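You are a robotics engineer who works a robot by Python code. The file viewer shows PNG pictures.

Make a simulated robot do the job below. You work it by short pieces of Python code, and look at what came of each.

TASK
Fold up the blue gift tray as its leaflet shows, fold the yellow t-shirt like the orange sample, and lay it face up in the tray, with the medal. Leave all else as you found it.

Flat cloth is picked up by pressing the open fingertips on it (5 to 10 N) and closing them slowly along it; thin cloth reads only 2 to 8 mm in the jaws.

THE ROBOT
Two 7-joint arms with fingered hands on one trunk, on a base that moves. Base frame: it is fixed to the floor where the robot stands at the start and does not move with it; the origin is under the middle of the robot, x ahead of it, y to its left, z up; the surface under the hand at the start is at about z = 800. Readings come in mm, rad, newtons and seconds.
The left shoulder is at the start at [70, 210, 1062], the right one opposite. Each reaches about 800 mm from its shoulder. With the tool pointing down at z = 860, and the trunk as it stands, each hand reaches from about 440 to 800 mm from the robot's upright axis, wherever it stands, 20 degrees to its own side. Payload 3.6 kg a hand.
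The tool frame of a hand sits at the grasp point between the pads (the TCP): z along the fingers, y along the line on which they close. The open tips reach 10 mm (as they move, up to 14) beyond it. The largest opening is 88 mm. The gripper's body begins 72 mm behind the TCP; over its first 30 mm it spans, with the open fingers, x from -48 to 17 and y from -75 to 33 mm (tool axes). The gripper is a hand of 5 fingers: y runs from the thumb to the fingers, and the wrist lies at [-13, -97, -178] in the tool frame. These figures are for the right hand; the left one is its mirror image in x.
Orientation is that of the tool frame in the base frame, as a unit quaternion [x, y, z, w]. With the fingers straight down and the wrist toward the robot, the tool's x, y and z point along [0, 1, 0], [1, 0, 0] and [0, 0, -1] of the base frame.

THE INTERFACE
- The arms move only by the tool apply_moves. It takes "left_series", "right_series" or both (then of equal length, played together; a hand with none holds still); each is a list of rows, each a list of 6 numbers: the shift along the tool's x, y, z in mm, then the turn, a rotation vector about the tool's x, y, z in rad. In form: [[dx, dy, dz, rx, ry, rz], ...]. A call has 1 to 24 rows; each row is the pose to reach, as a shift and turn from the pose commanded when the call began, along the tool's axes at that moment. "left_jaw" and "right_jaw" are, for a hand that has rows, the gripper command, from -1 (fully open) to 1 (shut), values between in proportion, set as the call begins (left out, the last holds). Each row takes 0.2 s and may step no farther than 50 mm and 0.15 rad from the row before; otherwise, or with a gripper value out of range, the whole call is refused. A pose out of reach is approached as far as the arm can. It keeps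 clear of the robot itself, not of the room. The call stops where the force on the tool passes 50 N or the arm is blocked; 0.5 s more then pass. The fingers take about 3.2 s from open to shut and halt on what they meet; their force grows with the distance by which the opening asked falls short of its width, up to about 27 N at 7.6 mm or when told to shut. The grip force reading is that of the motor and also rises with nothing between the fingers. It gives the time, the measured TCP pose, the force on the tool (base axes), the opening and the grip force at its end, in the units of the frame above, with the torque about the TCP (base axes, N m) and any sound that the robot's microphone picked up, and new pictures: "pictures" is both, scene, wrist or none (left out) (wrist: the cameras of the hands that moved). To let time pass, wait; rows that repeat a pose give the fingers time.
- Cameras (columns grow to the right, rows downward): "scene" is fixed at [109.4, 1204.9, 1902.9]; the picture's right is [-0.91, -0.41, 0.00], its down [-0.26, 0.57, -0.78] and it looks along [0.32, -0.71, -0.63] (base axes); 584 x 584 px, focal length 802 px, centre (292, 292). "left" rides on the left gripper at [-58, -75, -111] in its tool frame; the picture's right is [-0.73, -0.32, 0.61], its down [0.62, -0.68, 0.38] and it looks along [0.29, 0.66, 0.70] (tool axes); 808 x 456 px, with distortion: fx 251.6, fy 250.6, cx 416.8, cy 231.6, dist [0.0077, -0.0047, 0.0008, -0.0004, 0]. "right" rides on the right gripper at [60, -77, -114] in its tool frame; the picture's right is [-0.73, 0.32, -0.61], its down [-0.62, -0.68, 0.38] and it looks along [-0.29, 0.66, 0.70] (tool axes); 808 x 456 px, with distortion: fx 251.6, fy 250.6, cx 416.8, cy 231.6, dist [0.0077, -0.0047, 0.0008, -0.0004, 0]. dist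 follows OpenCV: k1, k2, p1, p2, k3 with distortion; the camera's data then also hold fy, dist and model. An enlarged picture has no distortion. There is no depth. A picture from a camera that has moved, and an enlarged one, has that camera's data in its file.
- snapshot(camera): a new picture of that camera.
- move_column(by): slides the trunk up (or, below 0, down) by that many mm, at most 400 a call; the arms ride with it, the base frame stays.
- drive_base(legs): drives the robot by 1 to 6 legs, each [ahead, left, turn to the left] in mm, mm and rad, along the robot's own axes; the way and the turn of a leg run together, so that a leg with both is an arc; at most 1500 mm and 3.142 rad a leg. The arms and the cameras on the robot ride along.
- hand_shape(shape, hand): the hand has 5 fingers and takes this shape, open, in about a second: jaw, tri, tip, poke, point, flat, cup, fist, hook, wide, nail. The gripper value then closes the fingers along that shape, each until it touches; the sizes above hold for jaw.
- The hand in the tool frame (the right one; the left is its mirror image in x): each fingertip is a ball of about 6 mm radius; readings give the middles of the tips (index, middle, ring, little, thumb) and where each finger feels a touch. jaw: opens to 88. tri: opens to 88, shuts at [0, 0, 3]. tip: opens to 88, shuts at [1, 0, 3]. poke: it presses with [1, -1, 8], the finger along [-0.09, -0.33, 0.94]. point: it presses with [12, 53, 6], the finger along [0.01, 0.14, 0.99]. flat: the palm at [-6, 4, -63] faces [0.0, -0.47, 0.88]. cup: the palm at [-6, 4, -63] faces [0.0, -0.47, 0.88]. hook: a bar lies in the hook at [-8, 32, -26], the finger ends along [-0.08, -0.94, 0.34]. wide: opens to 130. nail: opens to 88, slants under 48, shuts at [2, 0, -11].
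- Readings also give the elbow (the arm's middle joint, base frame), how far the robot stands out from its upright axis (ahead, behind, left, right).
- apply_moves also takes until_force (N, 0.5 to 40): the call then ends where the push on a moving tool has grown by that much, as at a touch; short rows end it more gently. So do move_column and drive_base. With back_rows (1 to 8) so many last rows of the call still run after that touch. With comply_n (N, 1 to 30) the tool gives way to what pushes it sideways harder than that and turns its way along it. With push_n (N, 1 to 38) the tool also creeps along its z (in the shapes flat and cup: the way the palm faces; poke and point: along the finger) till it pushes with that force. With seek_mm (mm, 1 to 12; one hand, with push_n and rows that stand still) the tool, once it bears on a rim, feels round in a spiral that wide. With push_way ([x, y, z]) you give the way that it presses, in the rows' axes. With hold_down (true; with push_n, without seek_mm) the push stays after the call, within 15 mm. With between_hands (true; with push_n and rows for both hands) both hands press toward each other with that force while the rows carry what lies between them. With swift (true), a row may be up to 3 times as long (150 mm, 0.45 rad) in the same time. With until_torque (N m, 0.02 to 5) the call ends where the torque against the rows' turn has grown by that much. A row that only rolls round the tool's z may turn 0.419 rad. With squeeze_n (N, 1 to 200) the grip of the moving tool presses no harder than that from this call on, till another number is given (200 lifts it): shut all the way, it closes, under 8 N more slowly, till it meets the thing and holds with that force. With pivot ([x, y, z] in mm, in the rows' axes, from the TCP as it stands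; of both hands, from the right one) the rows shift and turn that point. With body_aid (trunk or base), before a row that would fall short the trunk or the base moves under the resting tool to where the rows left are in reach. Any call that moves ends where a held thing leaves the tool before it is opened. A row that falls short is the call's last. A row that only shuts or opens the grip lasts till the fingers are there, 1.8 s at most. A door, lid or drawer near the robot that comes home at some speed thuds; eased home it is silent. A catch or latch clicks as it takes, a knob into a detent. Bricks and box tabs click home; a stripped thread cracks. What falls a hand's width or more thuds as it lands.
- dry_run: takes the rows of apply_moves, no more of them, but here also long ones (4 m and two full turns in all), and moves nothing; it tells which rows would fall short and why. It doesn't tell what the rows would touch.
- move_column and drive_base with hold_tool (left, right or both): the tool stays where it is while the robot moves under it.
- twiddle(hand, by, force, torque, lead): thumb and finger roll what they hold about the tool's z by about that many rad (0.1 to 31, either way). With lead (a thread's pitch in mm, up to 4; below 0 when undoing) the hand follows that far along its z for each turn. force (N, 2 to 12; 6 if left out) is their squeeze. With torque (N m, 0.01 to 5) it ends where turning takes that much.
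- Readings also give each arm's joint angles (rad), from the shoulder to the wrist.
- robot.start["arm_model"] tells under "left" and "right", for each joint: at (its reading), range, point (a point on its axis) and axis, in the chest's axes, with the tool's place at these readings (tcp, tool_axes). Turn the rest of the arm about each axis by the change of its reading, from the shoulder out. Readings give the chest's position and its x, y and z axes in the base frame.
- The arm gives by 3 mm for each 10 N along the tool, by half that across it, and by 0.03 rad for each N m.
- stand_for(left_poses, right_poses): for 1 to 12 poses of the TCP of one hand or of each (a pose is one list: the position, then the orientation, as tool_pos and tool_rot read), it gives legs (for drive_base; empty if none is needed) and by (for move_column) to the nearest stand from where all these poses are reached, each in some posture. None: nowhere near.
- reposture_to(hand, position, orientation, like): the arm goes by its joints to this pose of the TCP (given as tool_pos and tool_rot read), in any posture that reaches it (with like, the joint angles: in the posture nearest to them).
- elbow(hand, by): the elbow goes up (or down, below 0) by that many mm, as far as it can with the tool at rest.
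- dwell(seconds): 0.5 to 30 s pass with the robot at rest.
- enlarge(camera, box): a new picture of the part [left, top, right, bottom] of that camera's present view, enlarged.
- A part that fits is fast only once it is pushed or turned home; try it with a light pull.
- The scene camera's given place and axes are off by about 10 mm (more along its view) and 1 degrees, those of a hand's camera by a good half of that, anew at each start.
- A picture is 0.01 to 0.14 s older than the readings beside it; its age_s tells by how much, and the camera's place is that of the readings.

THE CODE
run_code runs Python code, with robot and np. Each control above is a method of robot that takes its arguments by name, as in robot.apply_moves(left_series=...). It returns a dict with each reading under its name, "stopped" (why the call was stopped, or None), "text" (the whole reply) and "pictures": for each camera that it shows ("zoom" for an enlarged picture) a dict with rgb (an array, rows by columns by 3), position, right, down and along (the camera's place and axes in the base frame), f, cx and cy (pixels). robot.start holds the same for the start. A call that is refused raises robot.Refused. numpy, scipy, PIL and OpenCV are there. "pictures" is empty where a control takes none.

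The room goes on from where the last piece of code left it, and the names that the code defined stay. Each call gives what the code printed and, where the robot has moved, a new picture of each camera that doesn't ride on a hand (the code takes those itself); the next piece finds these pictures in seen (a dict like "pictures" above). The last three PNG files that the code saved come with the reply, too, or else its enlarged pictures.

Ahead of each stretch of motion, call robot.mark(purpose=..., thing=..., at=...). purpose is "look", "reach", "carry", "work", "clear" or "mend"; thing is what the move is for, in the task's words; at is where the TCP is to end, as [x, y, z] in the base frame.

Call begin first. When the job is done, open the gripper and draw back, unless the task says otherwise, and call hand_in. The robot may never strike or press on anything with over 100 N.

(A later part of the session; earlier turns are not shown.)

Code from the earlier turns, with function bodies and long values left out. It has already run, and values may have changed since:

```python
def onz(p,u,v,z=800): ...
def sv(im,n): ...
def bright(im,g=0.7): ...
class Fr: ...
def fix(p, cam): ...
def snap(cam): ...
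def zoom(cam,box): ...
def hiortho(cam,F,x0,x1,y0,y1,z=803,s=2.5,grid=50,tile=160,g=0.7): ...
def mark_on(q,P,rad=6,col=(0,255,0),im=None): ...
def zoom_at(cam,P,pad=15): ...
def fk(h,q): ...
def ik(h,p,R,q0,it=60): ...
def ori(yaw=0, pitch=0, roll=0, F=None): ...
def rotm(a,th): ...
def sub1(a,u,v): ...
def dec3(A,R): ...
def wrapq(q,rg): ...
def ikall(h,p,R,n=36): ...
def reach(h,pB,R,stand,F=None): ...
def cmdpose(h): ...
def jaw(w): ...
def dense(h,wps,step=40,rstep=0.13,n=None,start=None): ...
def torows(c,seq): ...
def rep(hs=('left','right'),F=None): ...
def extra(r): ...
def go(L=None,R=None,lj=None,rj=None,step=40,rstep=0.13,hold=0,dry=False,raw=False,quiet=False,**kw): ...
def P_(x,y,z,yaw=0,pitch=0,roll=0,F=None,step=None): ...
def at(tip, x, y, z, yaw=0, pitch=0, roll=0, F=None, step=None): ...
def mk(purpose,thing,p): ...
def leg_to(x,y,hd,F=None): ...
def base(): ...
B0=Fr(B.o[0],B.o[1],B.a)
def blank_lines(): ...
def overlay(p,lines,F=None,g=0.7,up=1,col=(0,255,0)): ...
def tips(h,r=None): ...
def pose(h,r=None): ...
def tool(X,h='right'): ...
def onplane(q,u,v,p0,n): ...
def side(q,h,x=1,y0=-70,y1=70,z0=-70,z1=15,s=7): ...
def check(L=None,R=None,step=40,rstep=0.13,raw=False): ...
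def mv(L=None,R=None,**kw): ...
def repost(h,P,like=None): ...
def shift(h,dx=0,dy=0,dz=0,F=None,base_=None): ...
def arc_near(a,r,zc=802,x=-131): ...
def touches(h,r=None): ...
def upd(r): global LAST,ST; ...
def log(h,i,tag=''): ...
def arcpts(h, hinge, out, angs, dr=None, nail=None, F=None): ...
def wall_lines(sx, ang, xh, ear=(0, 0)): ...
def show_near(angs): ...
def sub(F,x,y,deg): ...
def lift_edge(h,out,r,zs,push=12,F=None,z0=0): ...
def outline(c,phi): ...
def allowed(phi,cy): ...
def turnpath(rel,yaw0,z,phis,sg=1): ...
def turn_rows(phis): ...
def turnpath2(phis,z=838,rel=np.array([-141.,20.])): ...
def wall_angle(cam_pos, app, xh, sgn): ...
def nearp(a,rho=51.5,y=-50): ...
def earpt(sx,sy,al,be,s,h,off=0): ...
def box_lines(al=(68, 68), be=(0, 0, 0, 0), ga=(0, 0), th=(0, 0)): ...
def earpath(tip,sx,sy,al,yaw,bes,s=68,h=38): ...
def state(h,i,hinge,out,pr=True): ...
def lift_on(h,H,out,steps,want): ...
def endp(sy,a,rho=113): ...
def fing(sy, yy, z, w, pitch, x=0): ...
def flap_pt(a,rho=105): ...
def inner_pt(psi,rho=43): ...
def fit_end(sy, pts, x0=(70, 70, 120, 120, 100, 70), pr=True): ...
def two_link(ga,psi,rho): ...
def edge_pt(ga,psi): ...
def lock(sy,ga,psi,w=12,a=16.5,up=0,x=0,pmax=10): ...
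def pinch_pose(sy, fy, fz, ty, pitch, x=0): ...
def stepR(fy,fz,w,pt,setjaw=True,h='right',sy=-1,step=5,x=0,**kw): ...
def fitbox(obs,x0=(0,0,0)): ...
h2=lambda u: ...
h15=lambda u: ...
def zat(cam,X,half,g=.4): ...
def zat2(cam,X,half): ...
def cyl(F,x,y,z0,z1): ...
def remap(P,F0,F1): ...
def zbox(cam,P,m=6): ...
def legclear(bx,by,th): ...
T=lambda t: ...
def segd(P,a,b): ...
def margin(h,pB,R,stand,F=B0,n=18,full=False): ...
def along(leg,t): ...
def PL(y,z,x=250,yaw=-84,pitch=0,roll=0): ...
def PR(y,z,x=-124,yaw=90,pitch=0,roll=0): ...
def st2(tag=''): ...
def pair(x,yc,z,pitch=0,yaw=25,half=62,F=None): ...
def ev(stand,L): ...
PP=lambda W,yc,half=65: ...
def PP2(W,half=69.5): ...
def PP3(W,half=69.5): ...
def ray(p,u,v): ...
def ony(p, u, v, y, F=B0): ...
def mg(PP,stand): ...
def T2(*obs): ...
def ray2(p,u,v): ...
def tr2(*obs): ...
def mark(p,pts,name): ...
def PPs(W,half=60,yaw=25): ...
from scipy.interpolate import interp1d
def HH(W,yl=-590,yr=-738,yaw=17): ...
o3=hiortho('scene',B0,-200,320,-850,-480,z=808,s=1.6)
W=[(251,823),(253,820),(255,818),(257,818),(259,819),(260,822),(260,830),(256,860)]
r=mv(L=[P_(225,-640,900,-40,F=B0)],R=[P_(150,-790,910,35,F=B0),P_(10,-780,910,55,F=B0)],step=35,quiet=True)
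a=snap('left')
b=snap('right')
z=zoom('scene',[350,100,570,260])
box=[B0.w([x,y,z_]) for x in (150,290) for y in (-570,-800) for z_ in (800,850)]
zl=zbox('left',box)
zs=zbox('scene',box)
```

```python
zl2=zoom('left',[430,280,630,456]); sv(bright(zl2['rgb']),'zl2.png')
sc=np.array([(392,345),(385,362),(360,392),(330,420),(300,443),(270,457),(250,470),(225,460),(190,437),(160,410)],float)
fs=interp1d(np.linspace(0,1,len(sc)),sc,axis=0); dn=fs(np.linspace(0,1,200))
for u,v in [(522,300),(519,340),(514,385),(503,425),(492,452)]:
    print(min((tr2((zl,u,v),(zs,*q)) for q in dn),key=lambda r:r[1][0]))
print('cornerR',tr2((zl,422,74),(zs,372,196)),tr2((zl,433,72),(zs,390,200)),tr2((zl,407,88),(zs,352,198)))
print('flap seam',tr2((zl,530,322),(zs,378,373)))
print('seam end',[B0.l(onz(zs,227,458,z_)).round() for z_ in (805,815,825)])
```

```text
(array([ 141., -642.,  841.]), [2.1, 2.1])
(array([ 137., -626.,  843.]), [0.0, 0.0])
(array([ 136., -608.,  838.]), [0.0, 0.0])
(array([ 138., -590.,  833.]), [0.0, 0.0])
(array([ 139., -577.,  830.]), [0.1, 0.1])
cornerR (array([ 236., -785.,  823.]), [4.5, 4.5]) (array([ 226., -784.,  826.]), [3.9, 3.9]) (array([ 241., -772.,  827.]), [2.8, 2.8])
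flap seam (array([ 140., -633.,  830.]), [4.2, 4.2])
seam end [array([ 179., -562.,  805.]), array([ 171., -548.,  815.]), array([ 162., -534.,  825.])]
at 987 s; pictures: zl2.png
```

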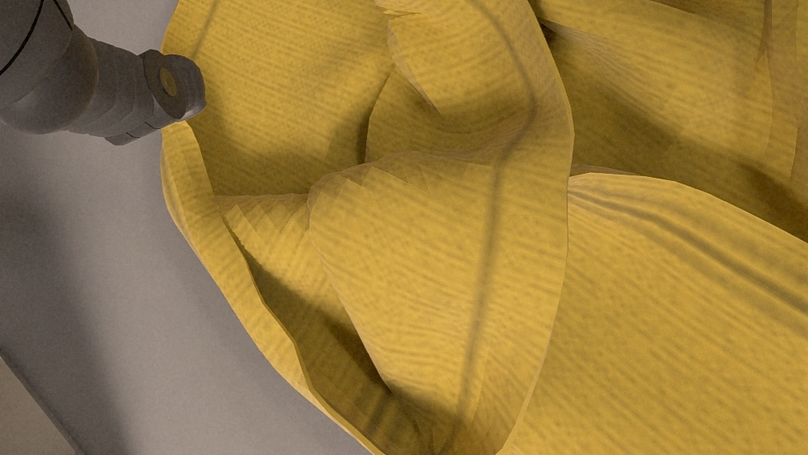

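```python
Lg=P_(152,-590,831,-12,F=B0)
mk('mend','yellow t-shirt',Lg)
r=mv(L=[P_(158,-595,865,-15,F=B0),Lg],step=22,quiet=True)
go(L=[Lg]*9,raw=True,lj=1,quiet=True)
a=snap('left'); im0=a['rgb']
r=mv(L=[P_(175,-592,872,-12,F=B0),P_(225,-595,880,-12,F=B0),P_(262,-598,860,-12,F=B0)],step=16,quiet=True)
rep(F=B0)
a=snap('left'); sv(bright(np.vstack([im0,a['rgb']])),'hands.png')
z=zoom('scene',[350,100,570,260]); sv(bright(z['rgb']),'z.png')
```

```text
L tcp [ 261.7 -598.9  860.8] y [ 0.98 -0.2   0.01] z [ 0.01  0.   -1.  ] F [0.4 1.  0.3] w 0.0 g 3.0 q [ 1.32  0.06 -1.7   0.58  1.22 -0.7   0.53]
R tcp [  10.4 -781.2  909.1] y [0.57 0.82 0.01] z [ 0.    0.01 -1.  ] F [ 0.9  0.  -0.3] w 43.9 g 0.0 q [ 1.47  1.   -1.82  2.02  1.28 -0.64  0.15]
at 996 s; pictures: scene, hands.png, z.png
```

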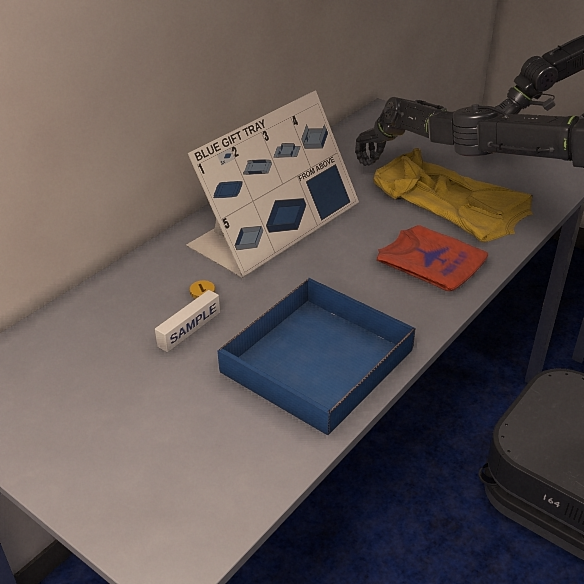

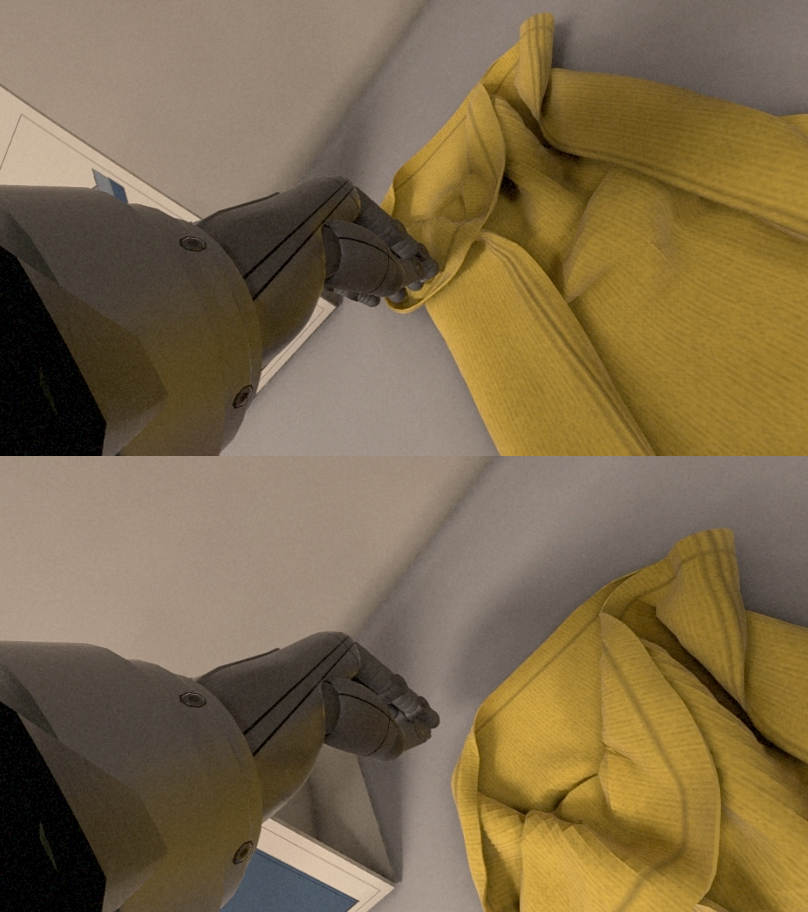

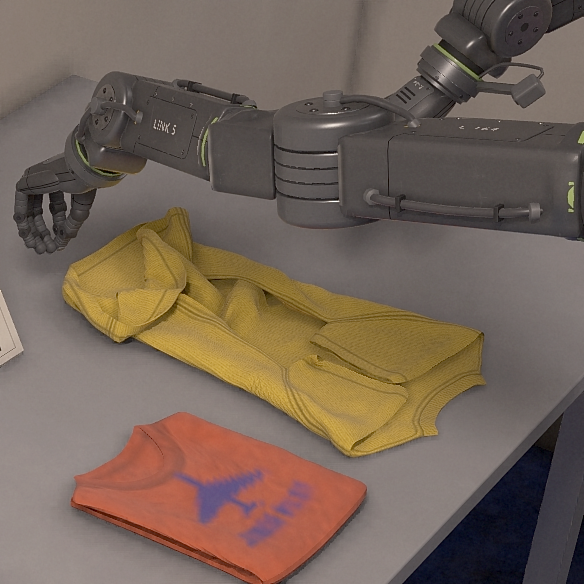

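```python
zs=zbox('scene',box); sv(bright(zs['rgb']),'zs.png')
zl=zoom('left',[430,150,808,456]); sv(bright(zl['rgb']),'zl.png')
```

```text
at 996 s; pictures: zs.png, zl.png
```

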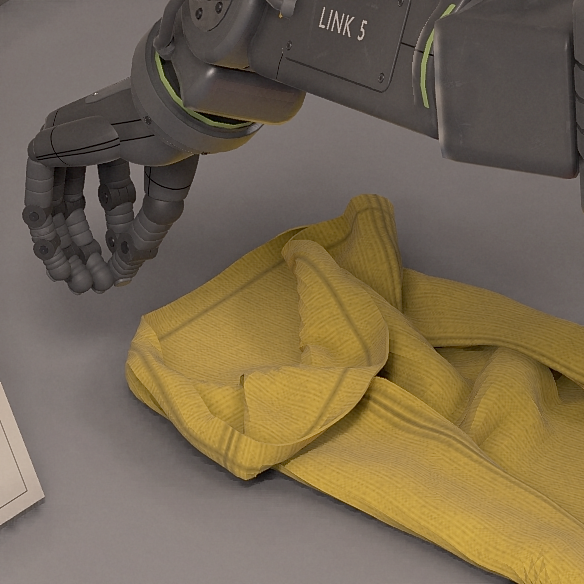

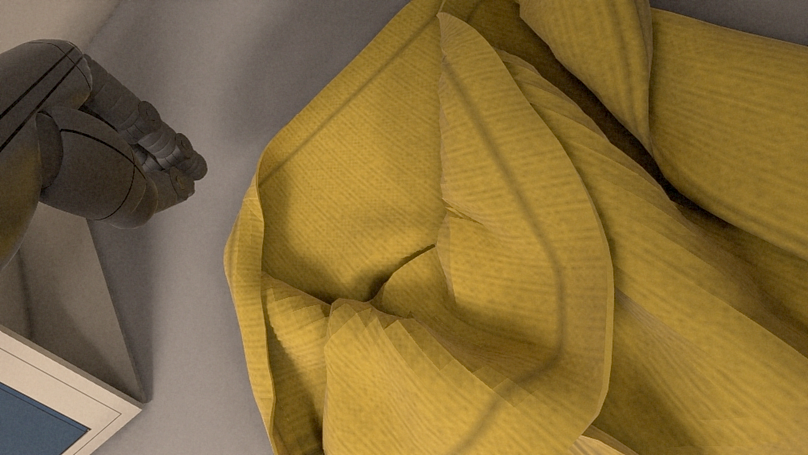

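```python
sc=np.array([(292,240),(318,246),(340,270),(370,296),(386,328),(388,355),(377,375),(355,405),(325,428),(295,446),(270,464),(250,478)],float)
fs=interp1d(np.linspace(0,1,len(sc)),sc,axis=0); dn=fs(np.linspace(0,1,300))
for u,v in [(442,14),(490,48),(550,130),(595,205),(613,285),(610,370),(598,418),(570,450)]:
    print((u,v),min((tr2((zl,u,v),(zs,*q)) for q in dn),key=lambda r:r[1][0]))
print('fold',tr2((zl,333,302),(zs,243,374)))
a=snap('left')
print('stitch',tr2((zl,562,350),(zs,345,372)))
```

```text
(442, 14) (array([ 245., -724.,  824.]), [0.1, 0.1])
(490, 48) (array([ 221., -718.,  823.]), [0.1, 0.1])
(550, 130) (array([ 190., -700.,  824.]), [0.1, 0.1])
(595, 205) (array([ 171., -690.,  805.]), [0.7, 0.7])
(613, 285) (array([ 157., -668.,  823.]), [2.5, 2.5])
(610, 370) (array([ 147., -650.,  835.]), [2.2, 2.2])
(598, 418) (array([ 143., -640.,  840.]), [1.3, 1.3])
(570, 450) (array([ 140., -631.,  838.]), [0.0, 0.0])
fold (array([ 199., -607.,  821.]), [1.5, 1.5])
stitch (array([ 158., -644.,  820.]), [8.0, 8.0])
at 996 s; pictures: none, as the robot has not moved
```

```python
Lg=P_(152,-610,832,-8,-30,F=B0)
mk('mend','yellow t-shirt',Lg)
r=mv(L=[P_(215,-602,885,-10,-12,F=B0),P_(160,-608,880,-8,-26,F=B0),P_(144,-610,850,-8,-30,F=B0),P_(146,-610,832,-8,-30,F=B0)],step=18,lj=jaw(44),quiet=True)
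rep(F=B0)
a=snap('left'); im0=a['rgb']; z0=zbox('scene',box); sv(bright(z0['rgb']),'z0.png')
go(L=[P_(146+min(i,6)*1.3,-610,832,-8,-30,F=B0) for i in range(1,10)],raw=True,lj=1,quiet=True)
rep(F=B0)
a=snap('left'); sv(bright(np.vstack([im0,a['rgb']])),'hands.png')
z=zbox('scene',box); sv(bright(z['rgb']),'z.png')
```

```text
L tcp [ 145.6 -608.8  832.2] y [ 0.86 -0.12  0.5 ] z [ 0.49 -0.07 -0.87] F [0.3 0.6 1.4] w 44.5 g 0.0 q [ 1.14  0.43 -1.85  1.56 -0.21 -1.03  1.86]
R tcp [  10.5 -781.   909.1] y [0.57 0.82 0.01] z [ 0.    0.01 -1.  ] F [ 1.2  0.1 -0.3] w 43.9 g 0.1 q [ 1.46  1.   -1.82  2.02  1.27 -0.64  0.15]
L tcp [ 153.7 -610.1  832. ] y [ 0.86 -0.12  0.5 ] z [ 0.49 -0.07 -0.87] F [0.8 0.5 0.4] w 0.0 g 27.1 q [ 1.14  0.42 -1.84  1.52 -0.2  -1.    1.85]
R tcp [  10.5 -781.   909.1] y [0.57 0.82 0.01] z [ 0.    0.01 -1.  ] F [ 1.1 -0.  -0.5] w 43.9 g 0.0 q [ 1.46  1.   -1.82  2.02  1.27 -0.64  0.15]
at 1002 s; pictures: scene, z0.png, hands.png, z.png
```

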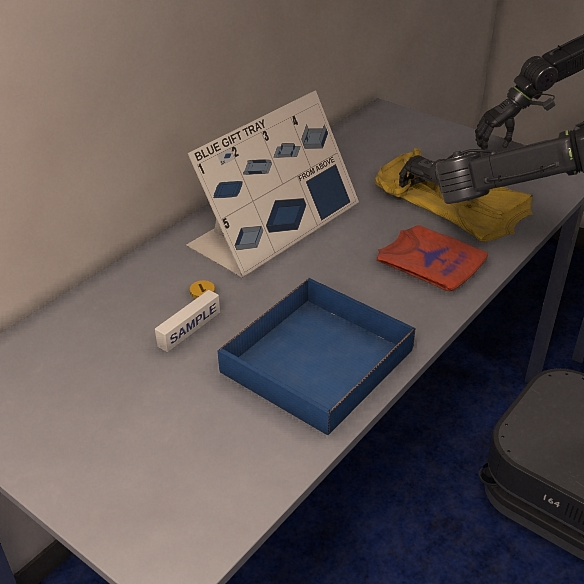

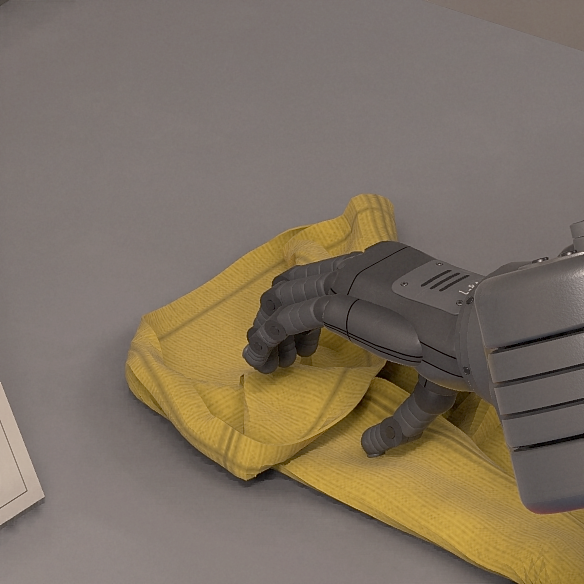

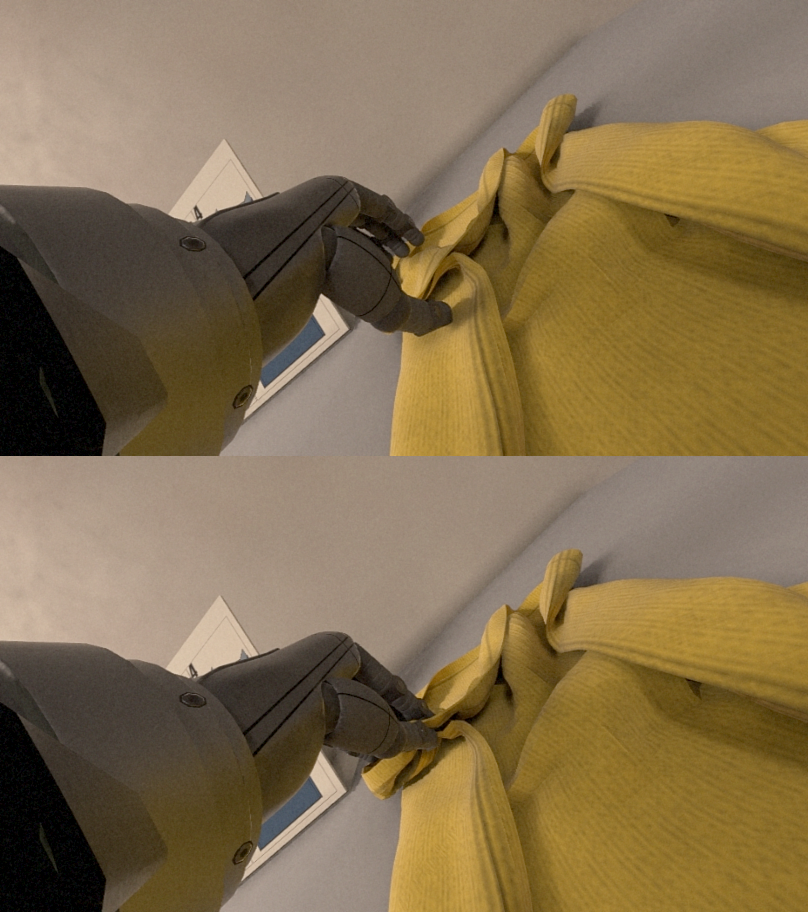

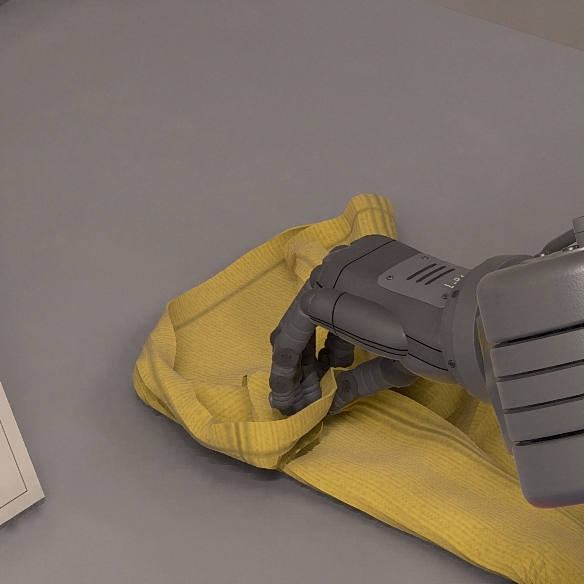

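```python
r=mv(L=[P_(175,-610,868,-8,-28,F=B0)],step=14,quiet=True)
a=snap('left'); im0=a['rgb']
r=mv(L=[P_(225,-612,880,-8,-22,F=B0),P_(268,-615,862,-8,-18,F=B0)],step=14,quiet=True)
rep(F=B0)
a=snap('left'); sv(bright(np.vstack([im0,a['rgb']])),'hands.png')
z=zoom('scene',[350,100,570,260]); sv(bright(z['rgb']),'z.png')
```

```text
L tcp [ 268.6 -614.6  861.4] y [ 0.94 -0.13  0.3 ] z [ 0.3  -0.04 -0.95] F [0.2 0.6 0.6] w 0.0 g 27.5 q [ 1.32  0.15 -1.86  0.89  0.52 -0.59  1.38]
R tcp [  10.4 -781.1  909.1] y [0.57 0.82 0.01] z [ 0.    0.01 -1.  ] F [ 1.  -0.2 -0.2] w 43.9 g 0.1 q [ 1.47  1.   -1.82  2.02  1.27 -0.64  0.15]
at 1007 s; pictures: scene, hands.png, z.png
```

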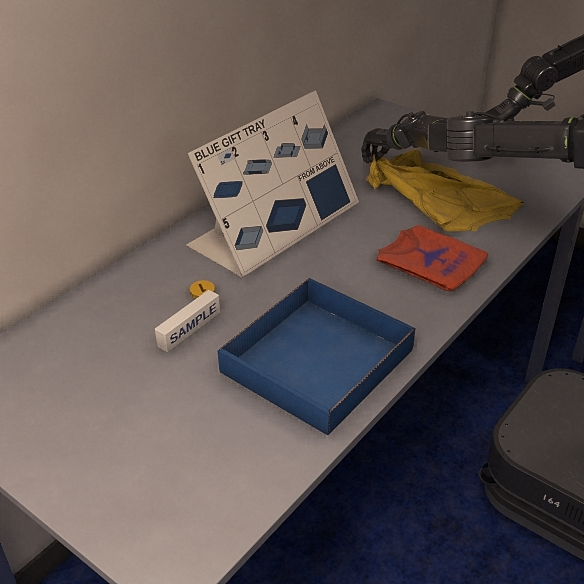

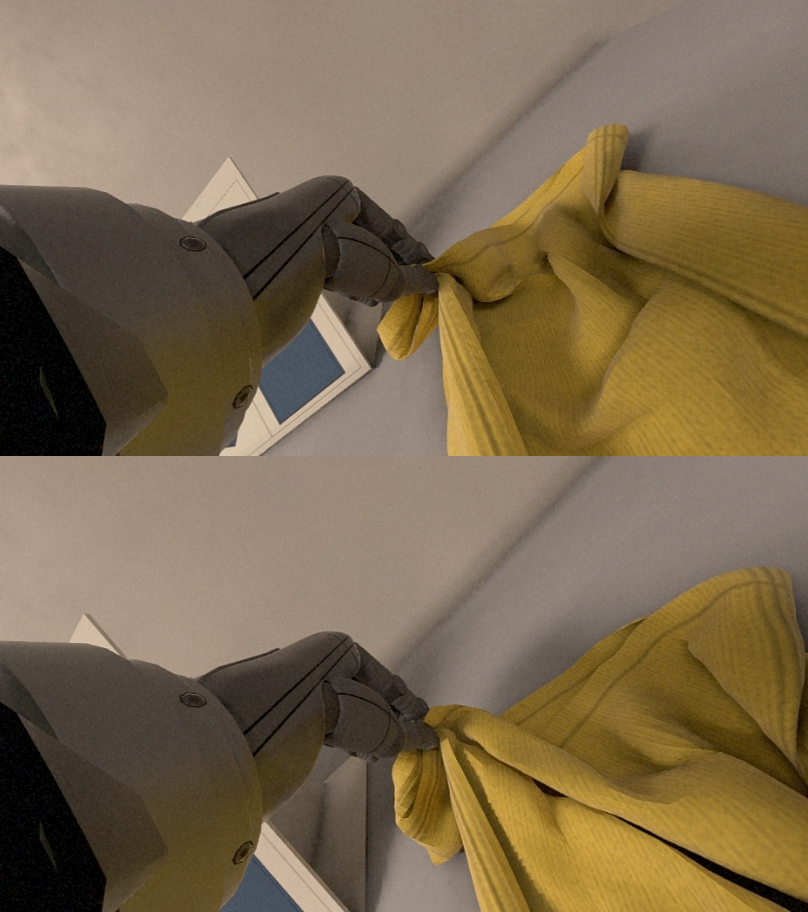

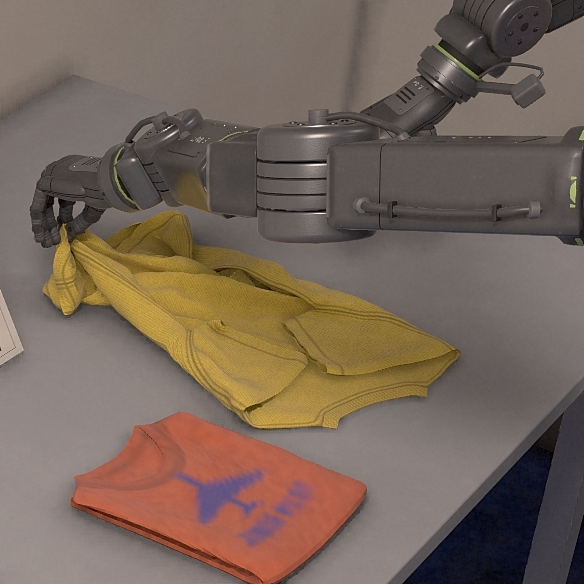

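```python
go(L=[P_(268-2*i,-615,860-2*i,-8,-17,F=B0) for i in range(1,7)],raw=True,lj=jaw(44),quiet=True)
def Z(p,u,v,z_): return B0.l(onz(p,u,v,z_)).round()
print('noseL',Z(z,247,412,812),'noseR',Z(z,461,353,808),'collar',Z(z,336,428,804),Z(z,428,397,804))
mk('mend','yellow t-shirt',P_(-10,-550,812,0,F=B0))
r=mv(L=[P_(235,-605,890,-6,-12,F=B0),P_(20,-555,890,-8,0,F=B0)],R=[P_(-20,-775,900,30,F=B0),P_(-45,-765,890,-5,F=B0)],step=35,quiet=True)
rep(F=B0)
a=snap('left'); b=snap('right')
sv(bright(np.vstack([a['rgb'],b['rgb']])),'hands.png')
o1=hiortho('right',B0,-200,200,-830,-490,z=808,s=1.6); o2=hiortho('left',B0,-200,200,-830,-490,z=808,s=1.6)
sv(np.hstack([np.array(o1),np.array(o2)]),'o.png')
z=zoom('scene',[350,100,570,260]); sv(bright(z['rgb']),'z.png')
```

```text
noseL [  -1. -514.  812.] noseR [-107. -732.  808.] collar [ -73. -552.  804.] [-115. -650.  804.]
L tcp [  19.5 -554.3  889.8] y [ 0.99 -0.14  0.  ] z [ 0.   -0.01 -1.  ] F [0.1 1.2 0.1] w 43.9 g 0.1 q [ 1.46  0.7  -1.91  2.1   0.6  -1.18  1.56]
R tcp [ -45.2 -764.9  890.7] y [ 1.   -0.09 -0.  ] z [-0.   -0.01 -1.  ] F [ 0.3  0.2 -0.3] w 43.9 g 0.1 q [ 1.54  0.73 -2.07  2.34  0.54 -1.42  1.94]
at 1011 s; pictures: scene, hands.png, o.png, z.png
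```

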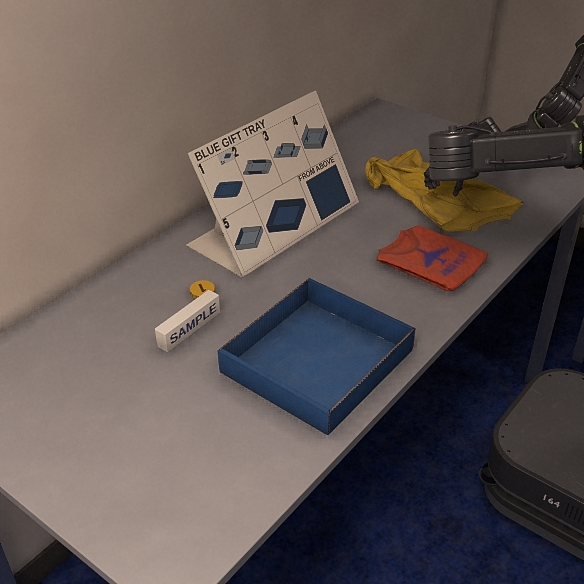

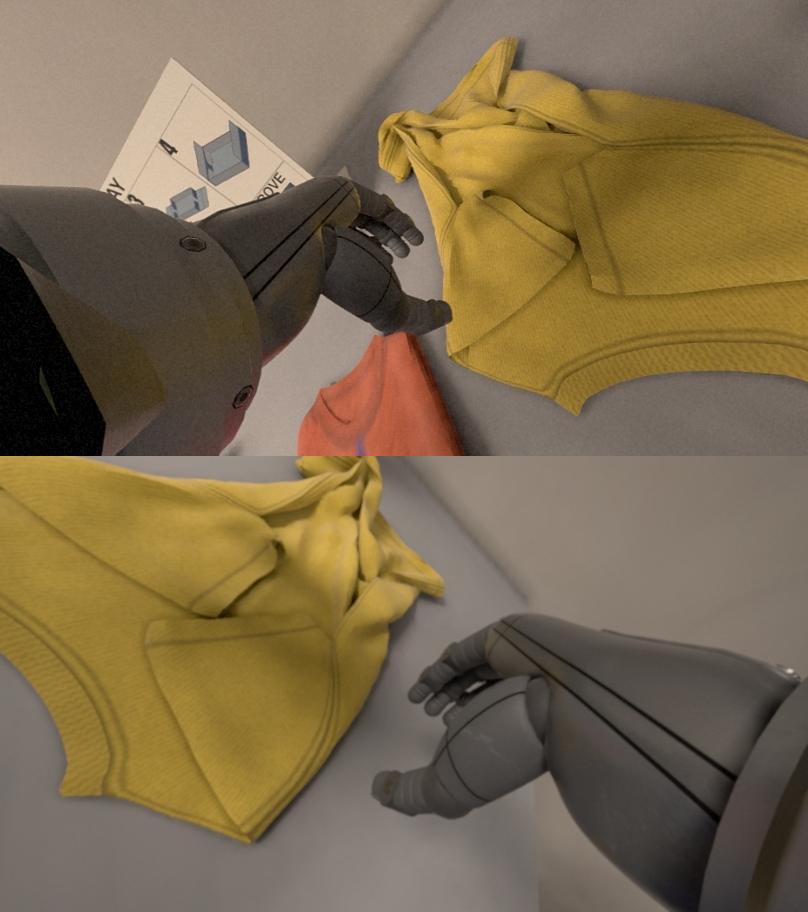

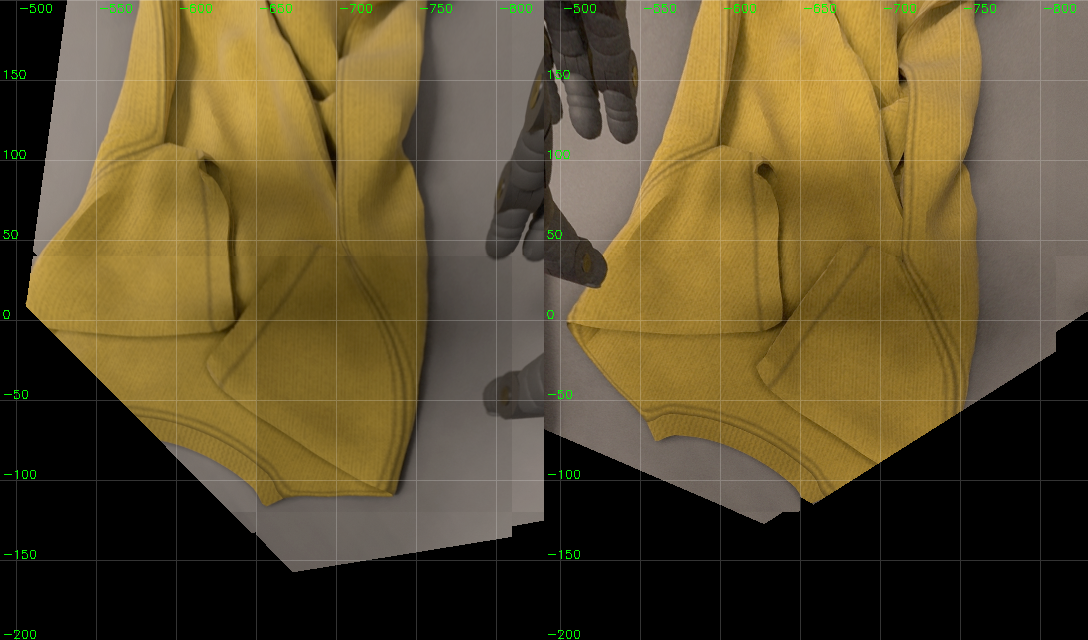

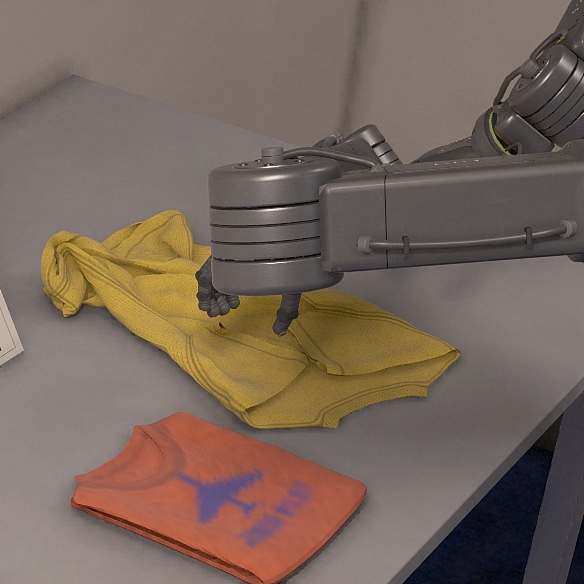

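```python
Lg=P_(2,-531,815,-20,F=B0); Rg=P_(-82,-724,815,-12,F=B0)
print(check(L=[Lg],R=[Rg],step=20))
for st in ([-455,-640,0,1200],[-490,-660,0,1200],[-490,-660,0,1300],[-455,-660,0,1330]):
    print(st,round(legclear(*st[:3])),'pinch',mg((Lg,Rg),st),[mg(pair(x,-690,z_,pt,5,105),st) for x,z_,pt in ((260,1260,-15),(250,1190,-12),(60,1000,0),(-125,818,0))])
```

```text
(True, 'every row is in reach')
[-455, -640, 0, 1200] 68 pinch [np.float64(0.51), np.float64(0.04)] [[np.float64(0.45), np.float64(0.43)], [np.float64(0.46), np.float64(0.45)], [np.float64(0.3), np.float64(0.33)], [np.float64(0.11), np.float64(0.1)]]
[-490, -660, 0, 1200] 72 pinch [np.float64(0.61), np.float64(0.08)] [[np.float64(0.26), np.float64(0.38)], [np.float64(0.5), np.float64(0.48)], [np.float64(0.32), np.float64(0.34)], [np.float64(0.1), np.float64(0.14)]]
[-490, -660, 0, 1300] 72 pinch [np.float64(0.73), np.float64(0.24)] [[np.float64(0.56), np.float64(0.57)], [np.float64(0.59), np.float64(0.59)], [np.float64(0.37), np.float64(0.44)], [np.float64(0.39), np.float64(0.4)]]
[-455, -660, 0, 1330] 50 pinch [np.float64(0.72), np.float64(0.33)] [[np.float64(0.55), np.float64(0.54)], [np.float64(0.56), np.float64(0.57)], [np.float64(0.32), np.float64(0.41)], [np.float64(0.42), np.float64(0.53)]]
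at 1011 s; pictures: scene
```

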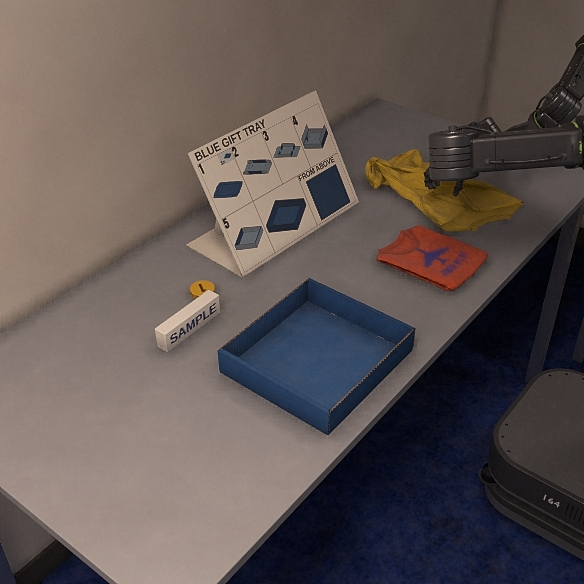

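```python
mk('mend','yellow t-shirt',Lg)
r=mv(L=[Lg],R=[Rg],step=25,quiet=True)
go(L=[pose('left')]*5,R=[pose('right')]*5,raw=True,push_n=7,quiet=True)
a=snap('left'); b=snap('right'); sv(bright(np.vstack([a['rgb'],b['rgb']])),'h0.png')
go(L=[pose('left')]*9,R=[pose('right')]*9,raw=True,push_n=7,lj=1,rj=1,quiet=True)
rep(F=B0)
a=snap('left'); b=snap('right'); sv(bright(np.vstack([a['rgb'],b['rgb']])),'hands.png')
```

```text
L tcp [   3.4 -532.   813.9] y [ 0.94 -0.34  0.01] z [ 0.01 -0.   -1.  ] F [0.8 0.5 7.9] w 0.0 g 24.5 q [ 1.33  0.76 -2.01  2.01  0.38 -0.9   1.45]
R tcp [ -81.9 -723.5  812.4] y [ 0.98 -0.21  0.  ] z [ 0.  0. -1.] F [0.5 0.6 8.3] w 0.0 g 26.7 q [ 1.58  0.27 -2.42  2.19  0.53 -1.41  2.52]
at 1018 s; pictures: scene, h0.png, hands.png
```

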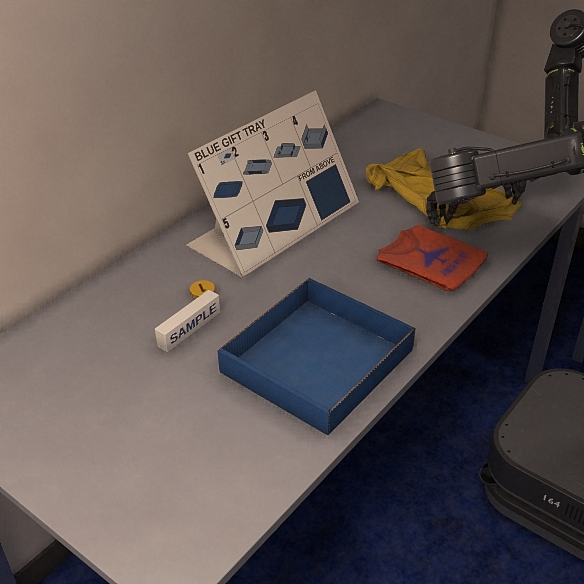

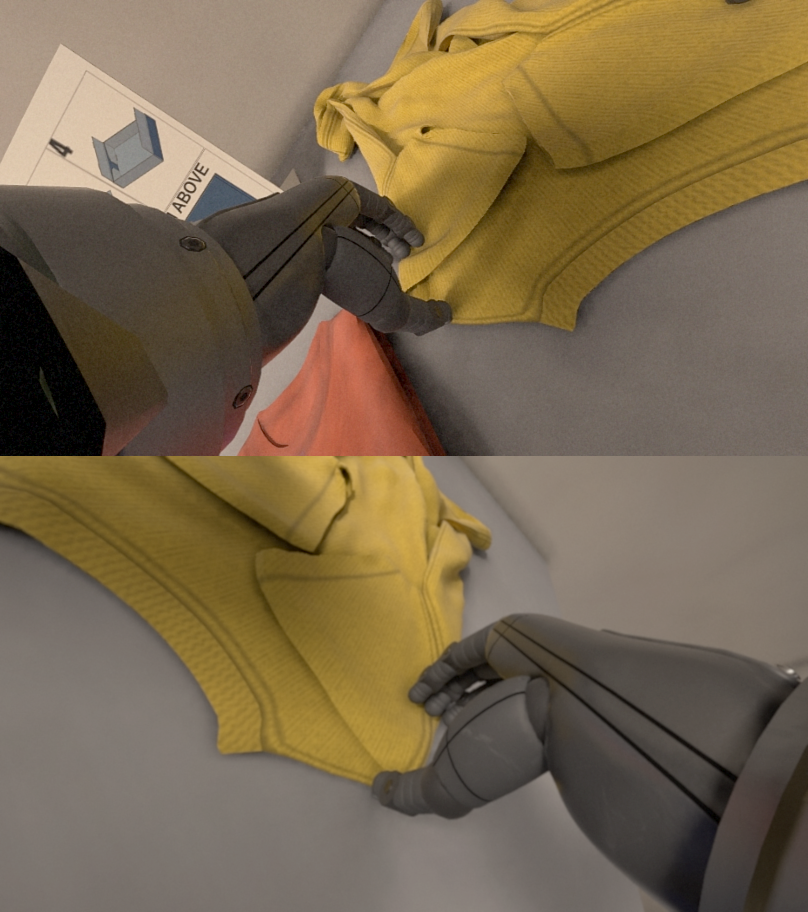

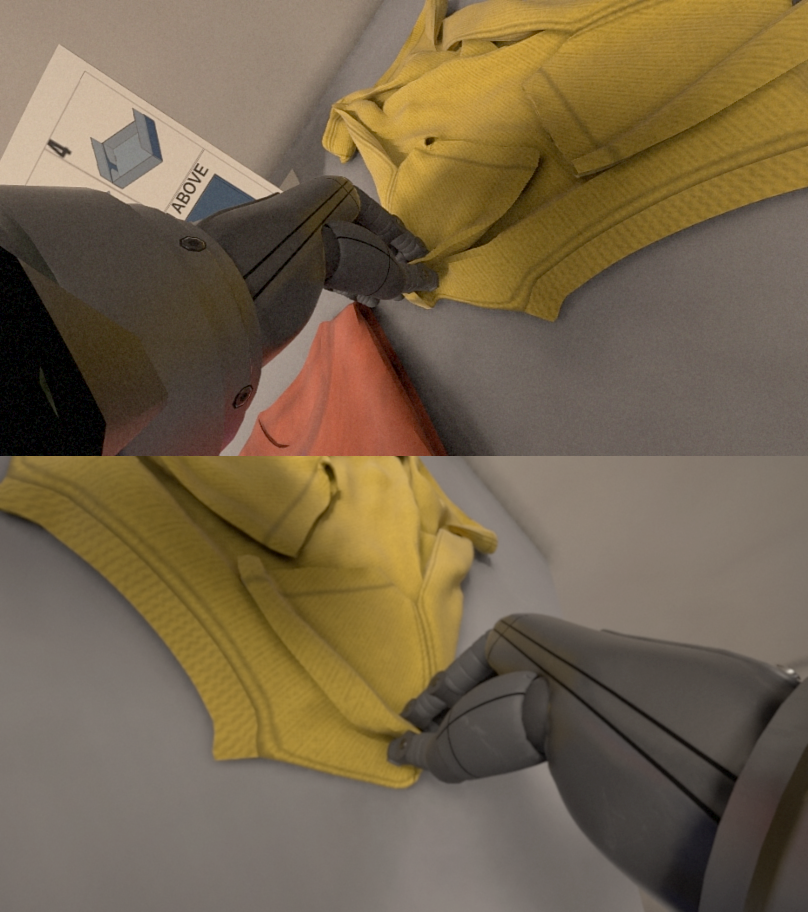

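```python
mk('mend','yellow t-shirt',P_(200,-795,1260,5,-10,F=B0))
r=robot.move_column(by=130); upd(r)
rep(F=B0)
r=mv(L=[P_(70,-560,1030,-12,0,F=B0),P_(180,-585,1200,-5,-8,F=B0),P_(215,-585,1270,-5,-12,F=B0)],R=[P_(25,-765,1030,-3,0,F=B0),P_(172,-798,1200,5,-8,F=B0),P_(215,-800,1270,5,-12,F=B0)],step=32,quiet=True)
rep(F=B0)
a=snap('left'); b=snap('right'); sv(bright(np.vstack([a['rgb'],b['rgb']])),'hands.png')
z=zoom('scene',[330,0,530,200]); sv(bright(z['rgb']),'z.png')
```

```text
L tcp [   3.8 -530.8  938.1] y [ 0.94 -0.34  0.  ] z [ 0.  0. -1.] F [ 0.2  0.3 -0.1] w 0.0 g 26.8 q [ 1.32  0.76 -2.02  2.    0.37 -0.89  1.46]
R tcp [ -81.2 -723.3  939.3] y [ 0.98 -0.21  0.  ] z [ 0.  0. -1.] F [ 1.   0.1 -0.7] w 0.0 g 26.9 q [ 1.57  0.27 -2.43  2.19  0.52 -1.41  2.53]
L tcp [ 215.2 -585.5 1271.1] y [ 0.98 -0.08  0.2 ] z [ 0.2  -0.02 -0.98] F [ 0.5  0.5 -0.4] w 0.0 g 27.3 q [ 1.84  0.42 -1.68  1.41  1.09 -1.12  1.06]
R tcp [ 214.4 -801.  1271.2] y [0.97 0.09 0.21] z [ 0.21  0.02 -0.98] F [ 0.6  0.9 -0.1] w 0.0 g 26.7 q [ 2.11  0.6  -2.09  1.5   1.33 -0.82  0.99]
at 1027 s; pictures: scene, hands.png, z.png
```

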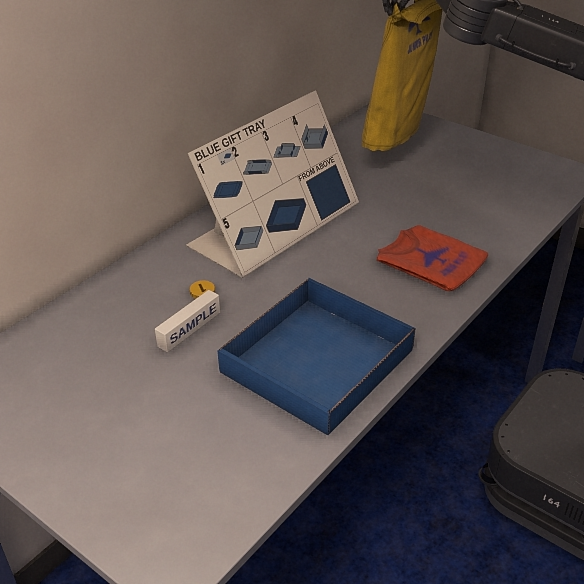

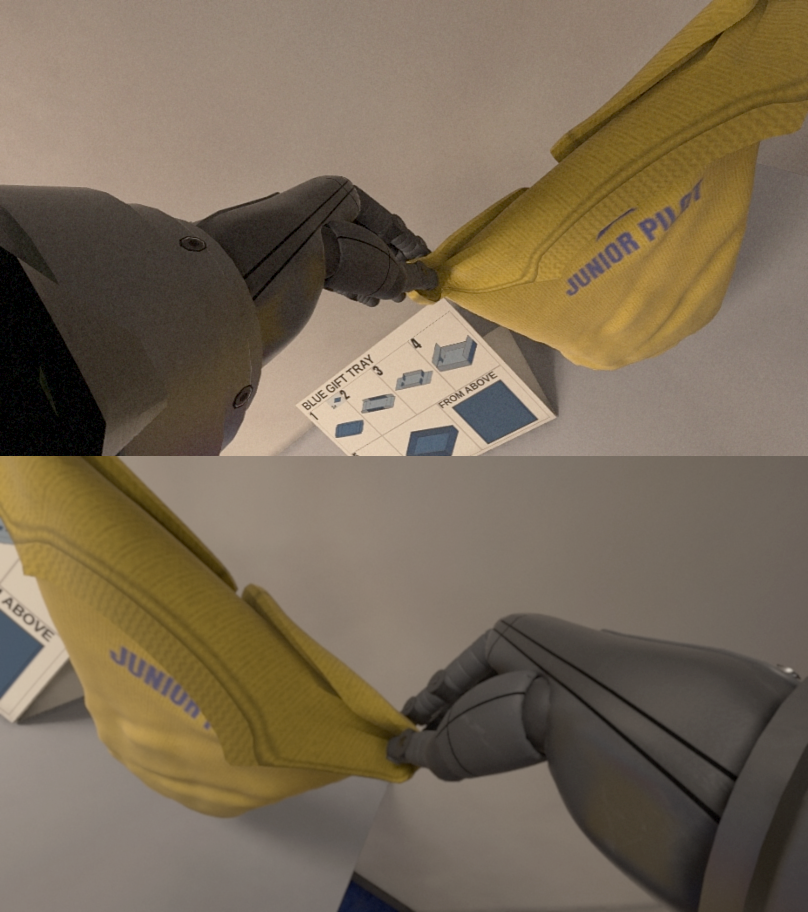

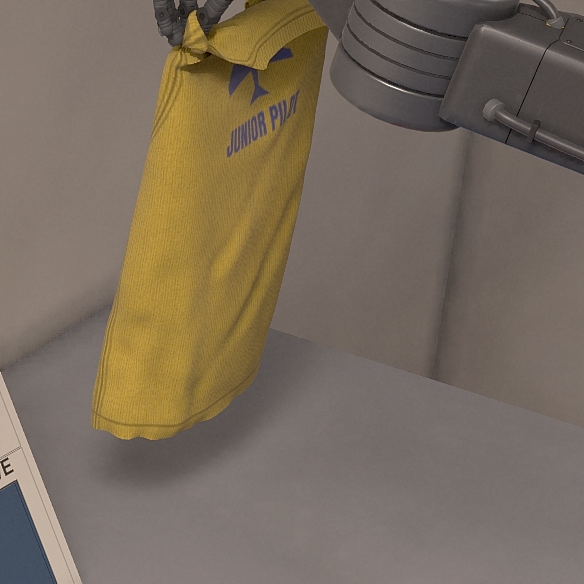

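```python
W=[(262,-693,1215,-10),(255,-693,1180,-9),(60,-693,990,0),(-85,-693,868,6)]
r=mv(**PPs(W,half=107.5,yaw=5),step=26,quiet=True)
rep(F=B0)
a=snap('left'); b=snap('right'); sv(bright(np.vstack([a['rgb'],b['rgb']])),'hands.png')
z=zoom('scene',[350,100,570,260]); sv(bright(z['rgb']),'z.png')
```

```text
L tcp [ -84.1 -585.4  867.4] y [ 0.99 -0.08 -0.11] z [-0.11  0.01 -0.99] F [0.3 0.2 0.4] w 0.0 g 27.1 q [ 1.1   0.5  -2.06  1.97  0.28 -1.26  1.87]
R tcp [ -85.4 -800.   867.2] y [ 0.99  0.08 -0.1 ] z [-0.1  -0.01 -0.99] F [ 0.8  0.4 -1.1] w 0.0 g 27.3 q [ 1.15  0.8  -2.14  2.07  0.16 -1.08  1.82]
at 1034 s; pictures: scene, hands.png, z.png
```

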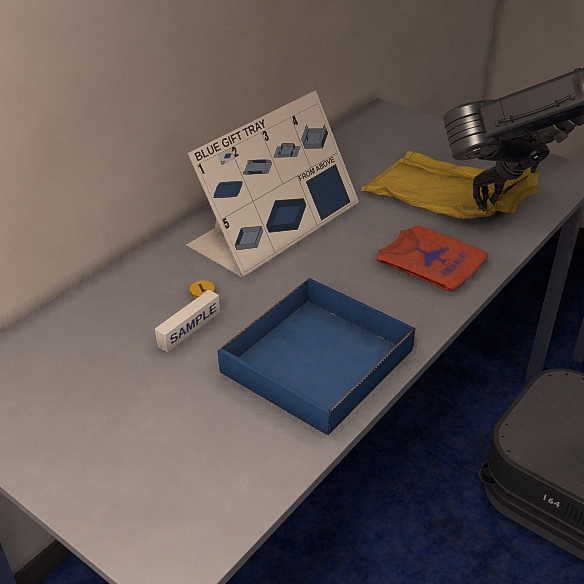

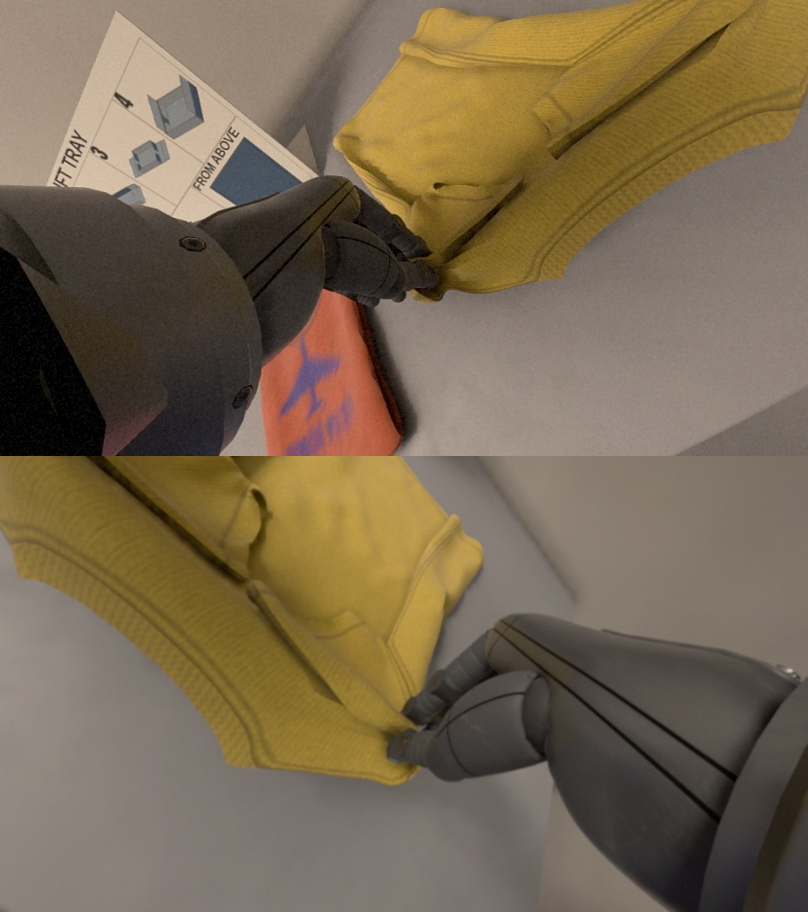

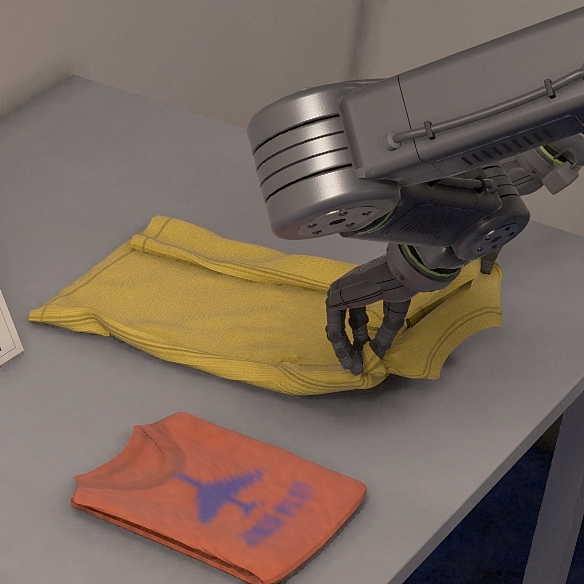

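```python
r=mv(**PPs([(-118,-693,848,8),(-116,-693,820,8)],half=107.5,yaw=5),step=14,quiet=True)
mk('clear','yellow t-shirt',P_(-95,-795,890,45,F=B0))
W=[(-116,-693,819+dz,8) for dz in (0,-1,-1,0,1,3,8)]+[(-112,-693,855,6)]
go(**PPs(W,half=107.5,yaw=5),raw=True,lj=jaw(44),rj=jaw(44),quiet=True)
r=mv(L=[P_(-60,-590,900,-15,F=B0),P_(150,-660,905,-45,F=B0)],R=[P_(-100,-800,880,20,F=B0),P_(-80,-805,895,62,F=B0)],step=35,quiet=True)
rep(F=B0)
a=snap('left'); b=snap('right'); sv(bright(np.vstack([a['rgb'],b['rgb']])),'hands.png')
z=zoom('scene',[350,100,570,260]); sv(bright(z['rgb']),'z.png')
o3=hiortho('scene',B0,-200,320,-880,-480,z=808,s=1.6); sv(o3,'o.png')
```

```text
L tcp [ 149.8 -662.   904. ] y [ 0.71 -0.71 -0.  ] z [-0.  0. -1.] F [0.4 0.5 0.3] w 44.2 g 0.0 q [ 1.41  0.08 -2.28  0.98  1.71 -0.24  0.21]
R tcp [ -79.3 -804.4  895. ] y [ 0.47  0.88 -0.  ] z [-0. -0. -1.] F [ 0.4  0.1 -0.9] w 44.5 g 0.0 q [ 1.47  0.9  -2.4   1.99  0.28 -0.23  0.94]
at 1042 s; pictures: scene, hands.png, z.png, o.png
```

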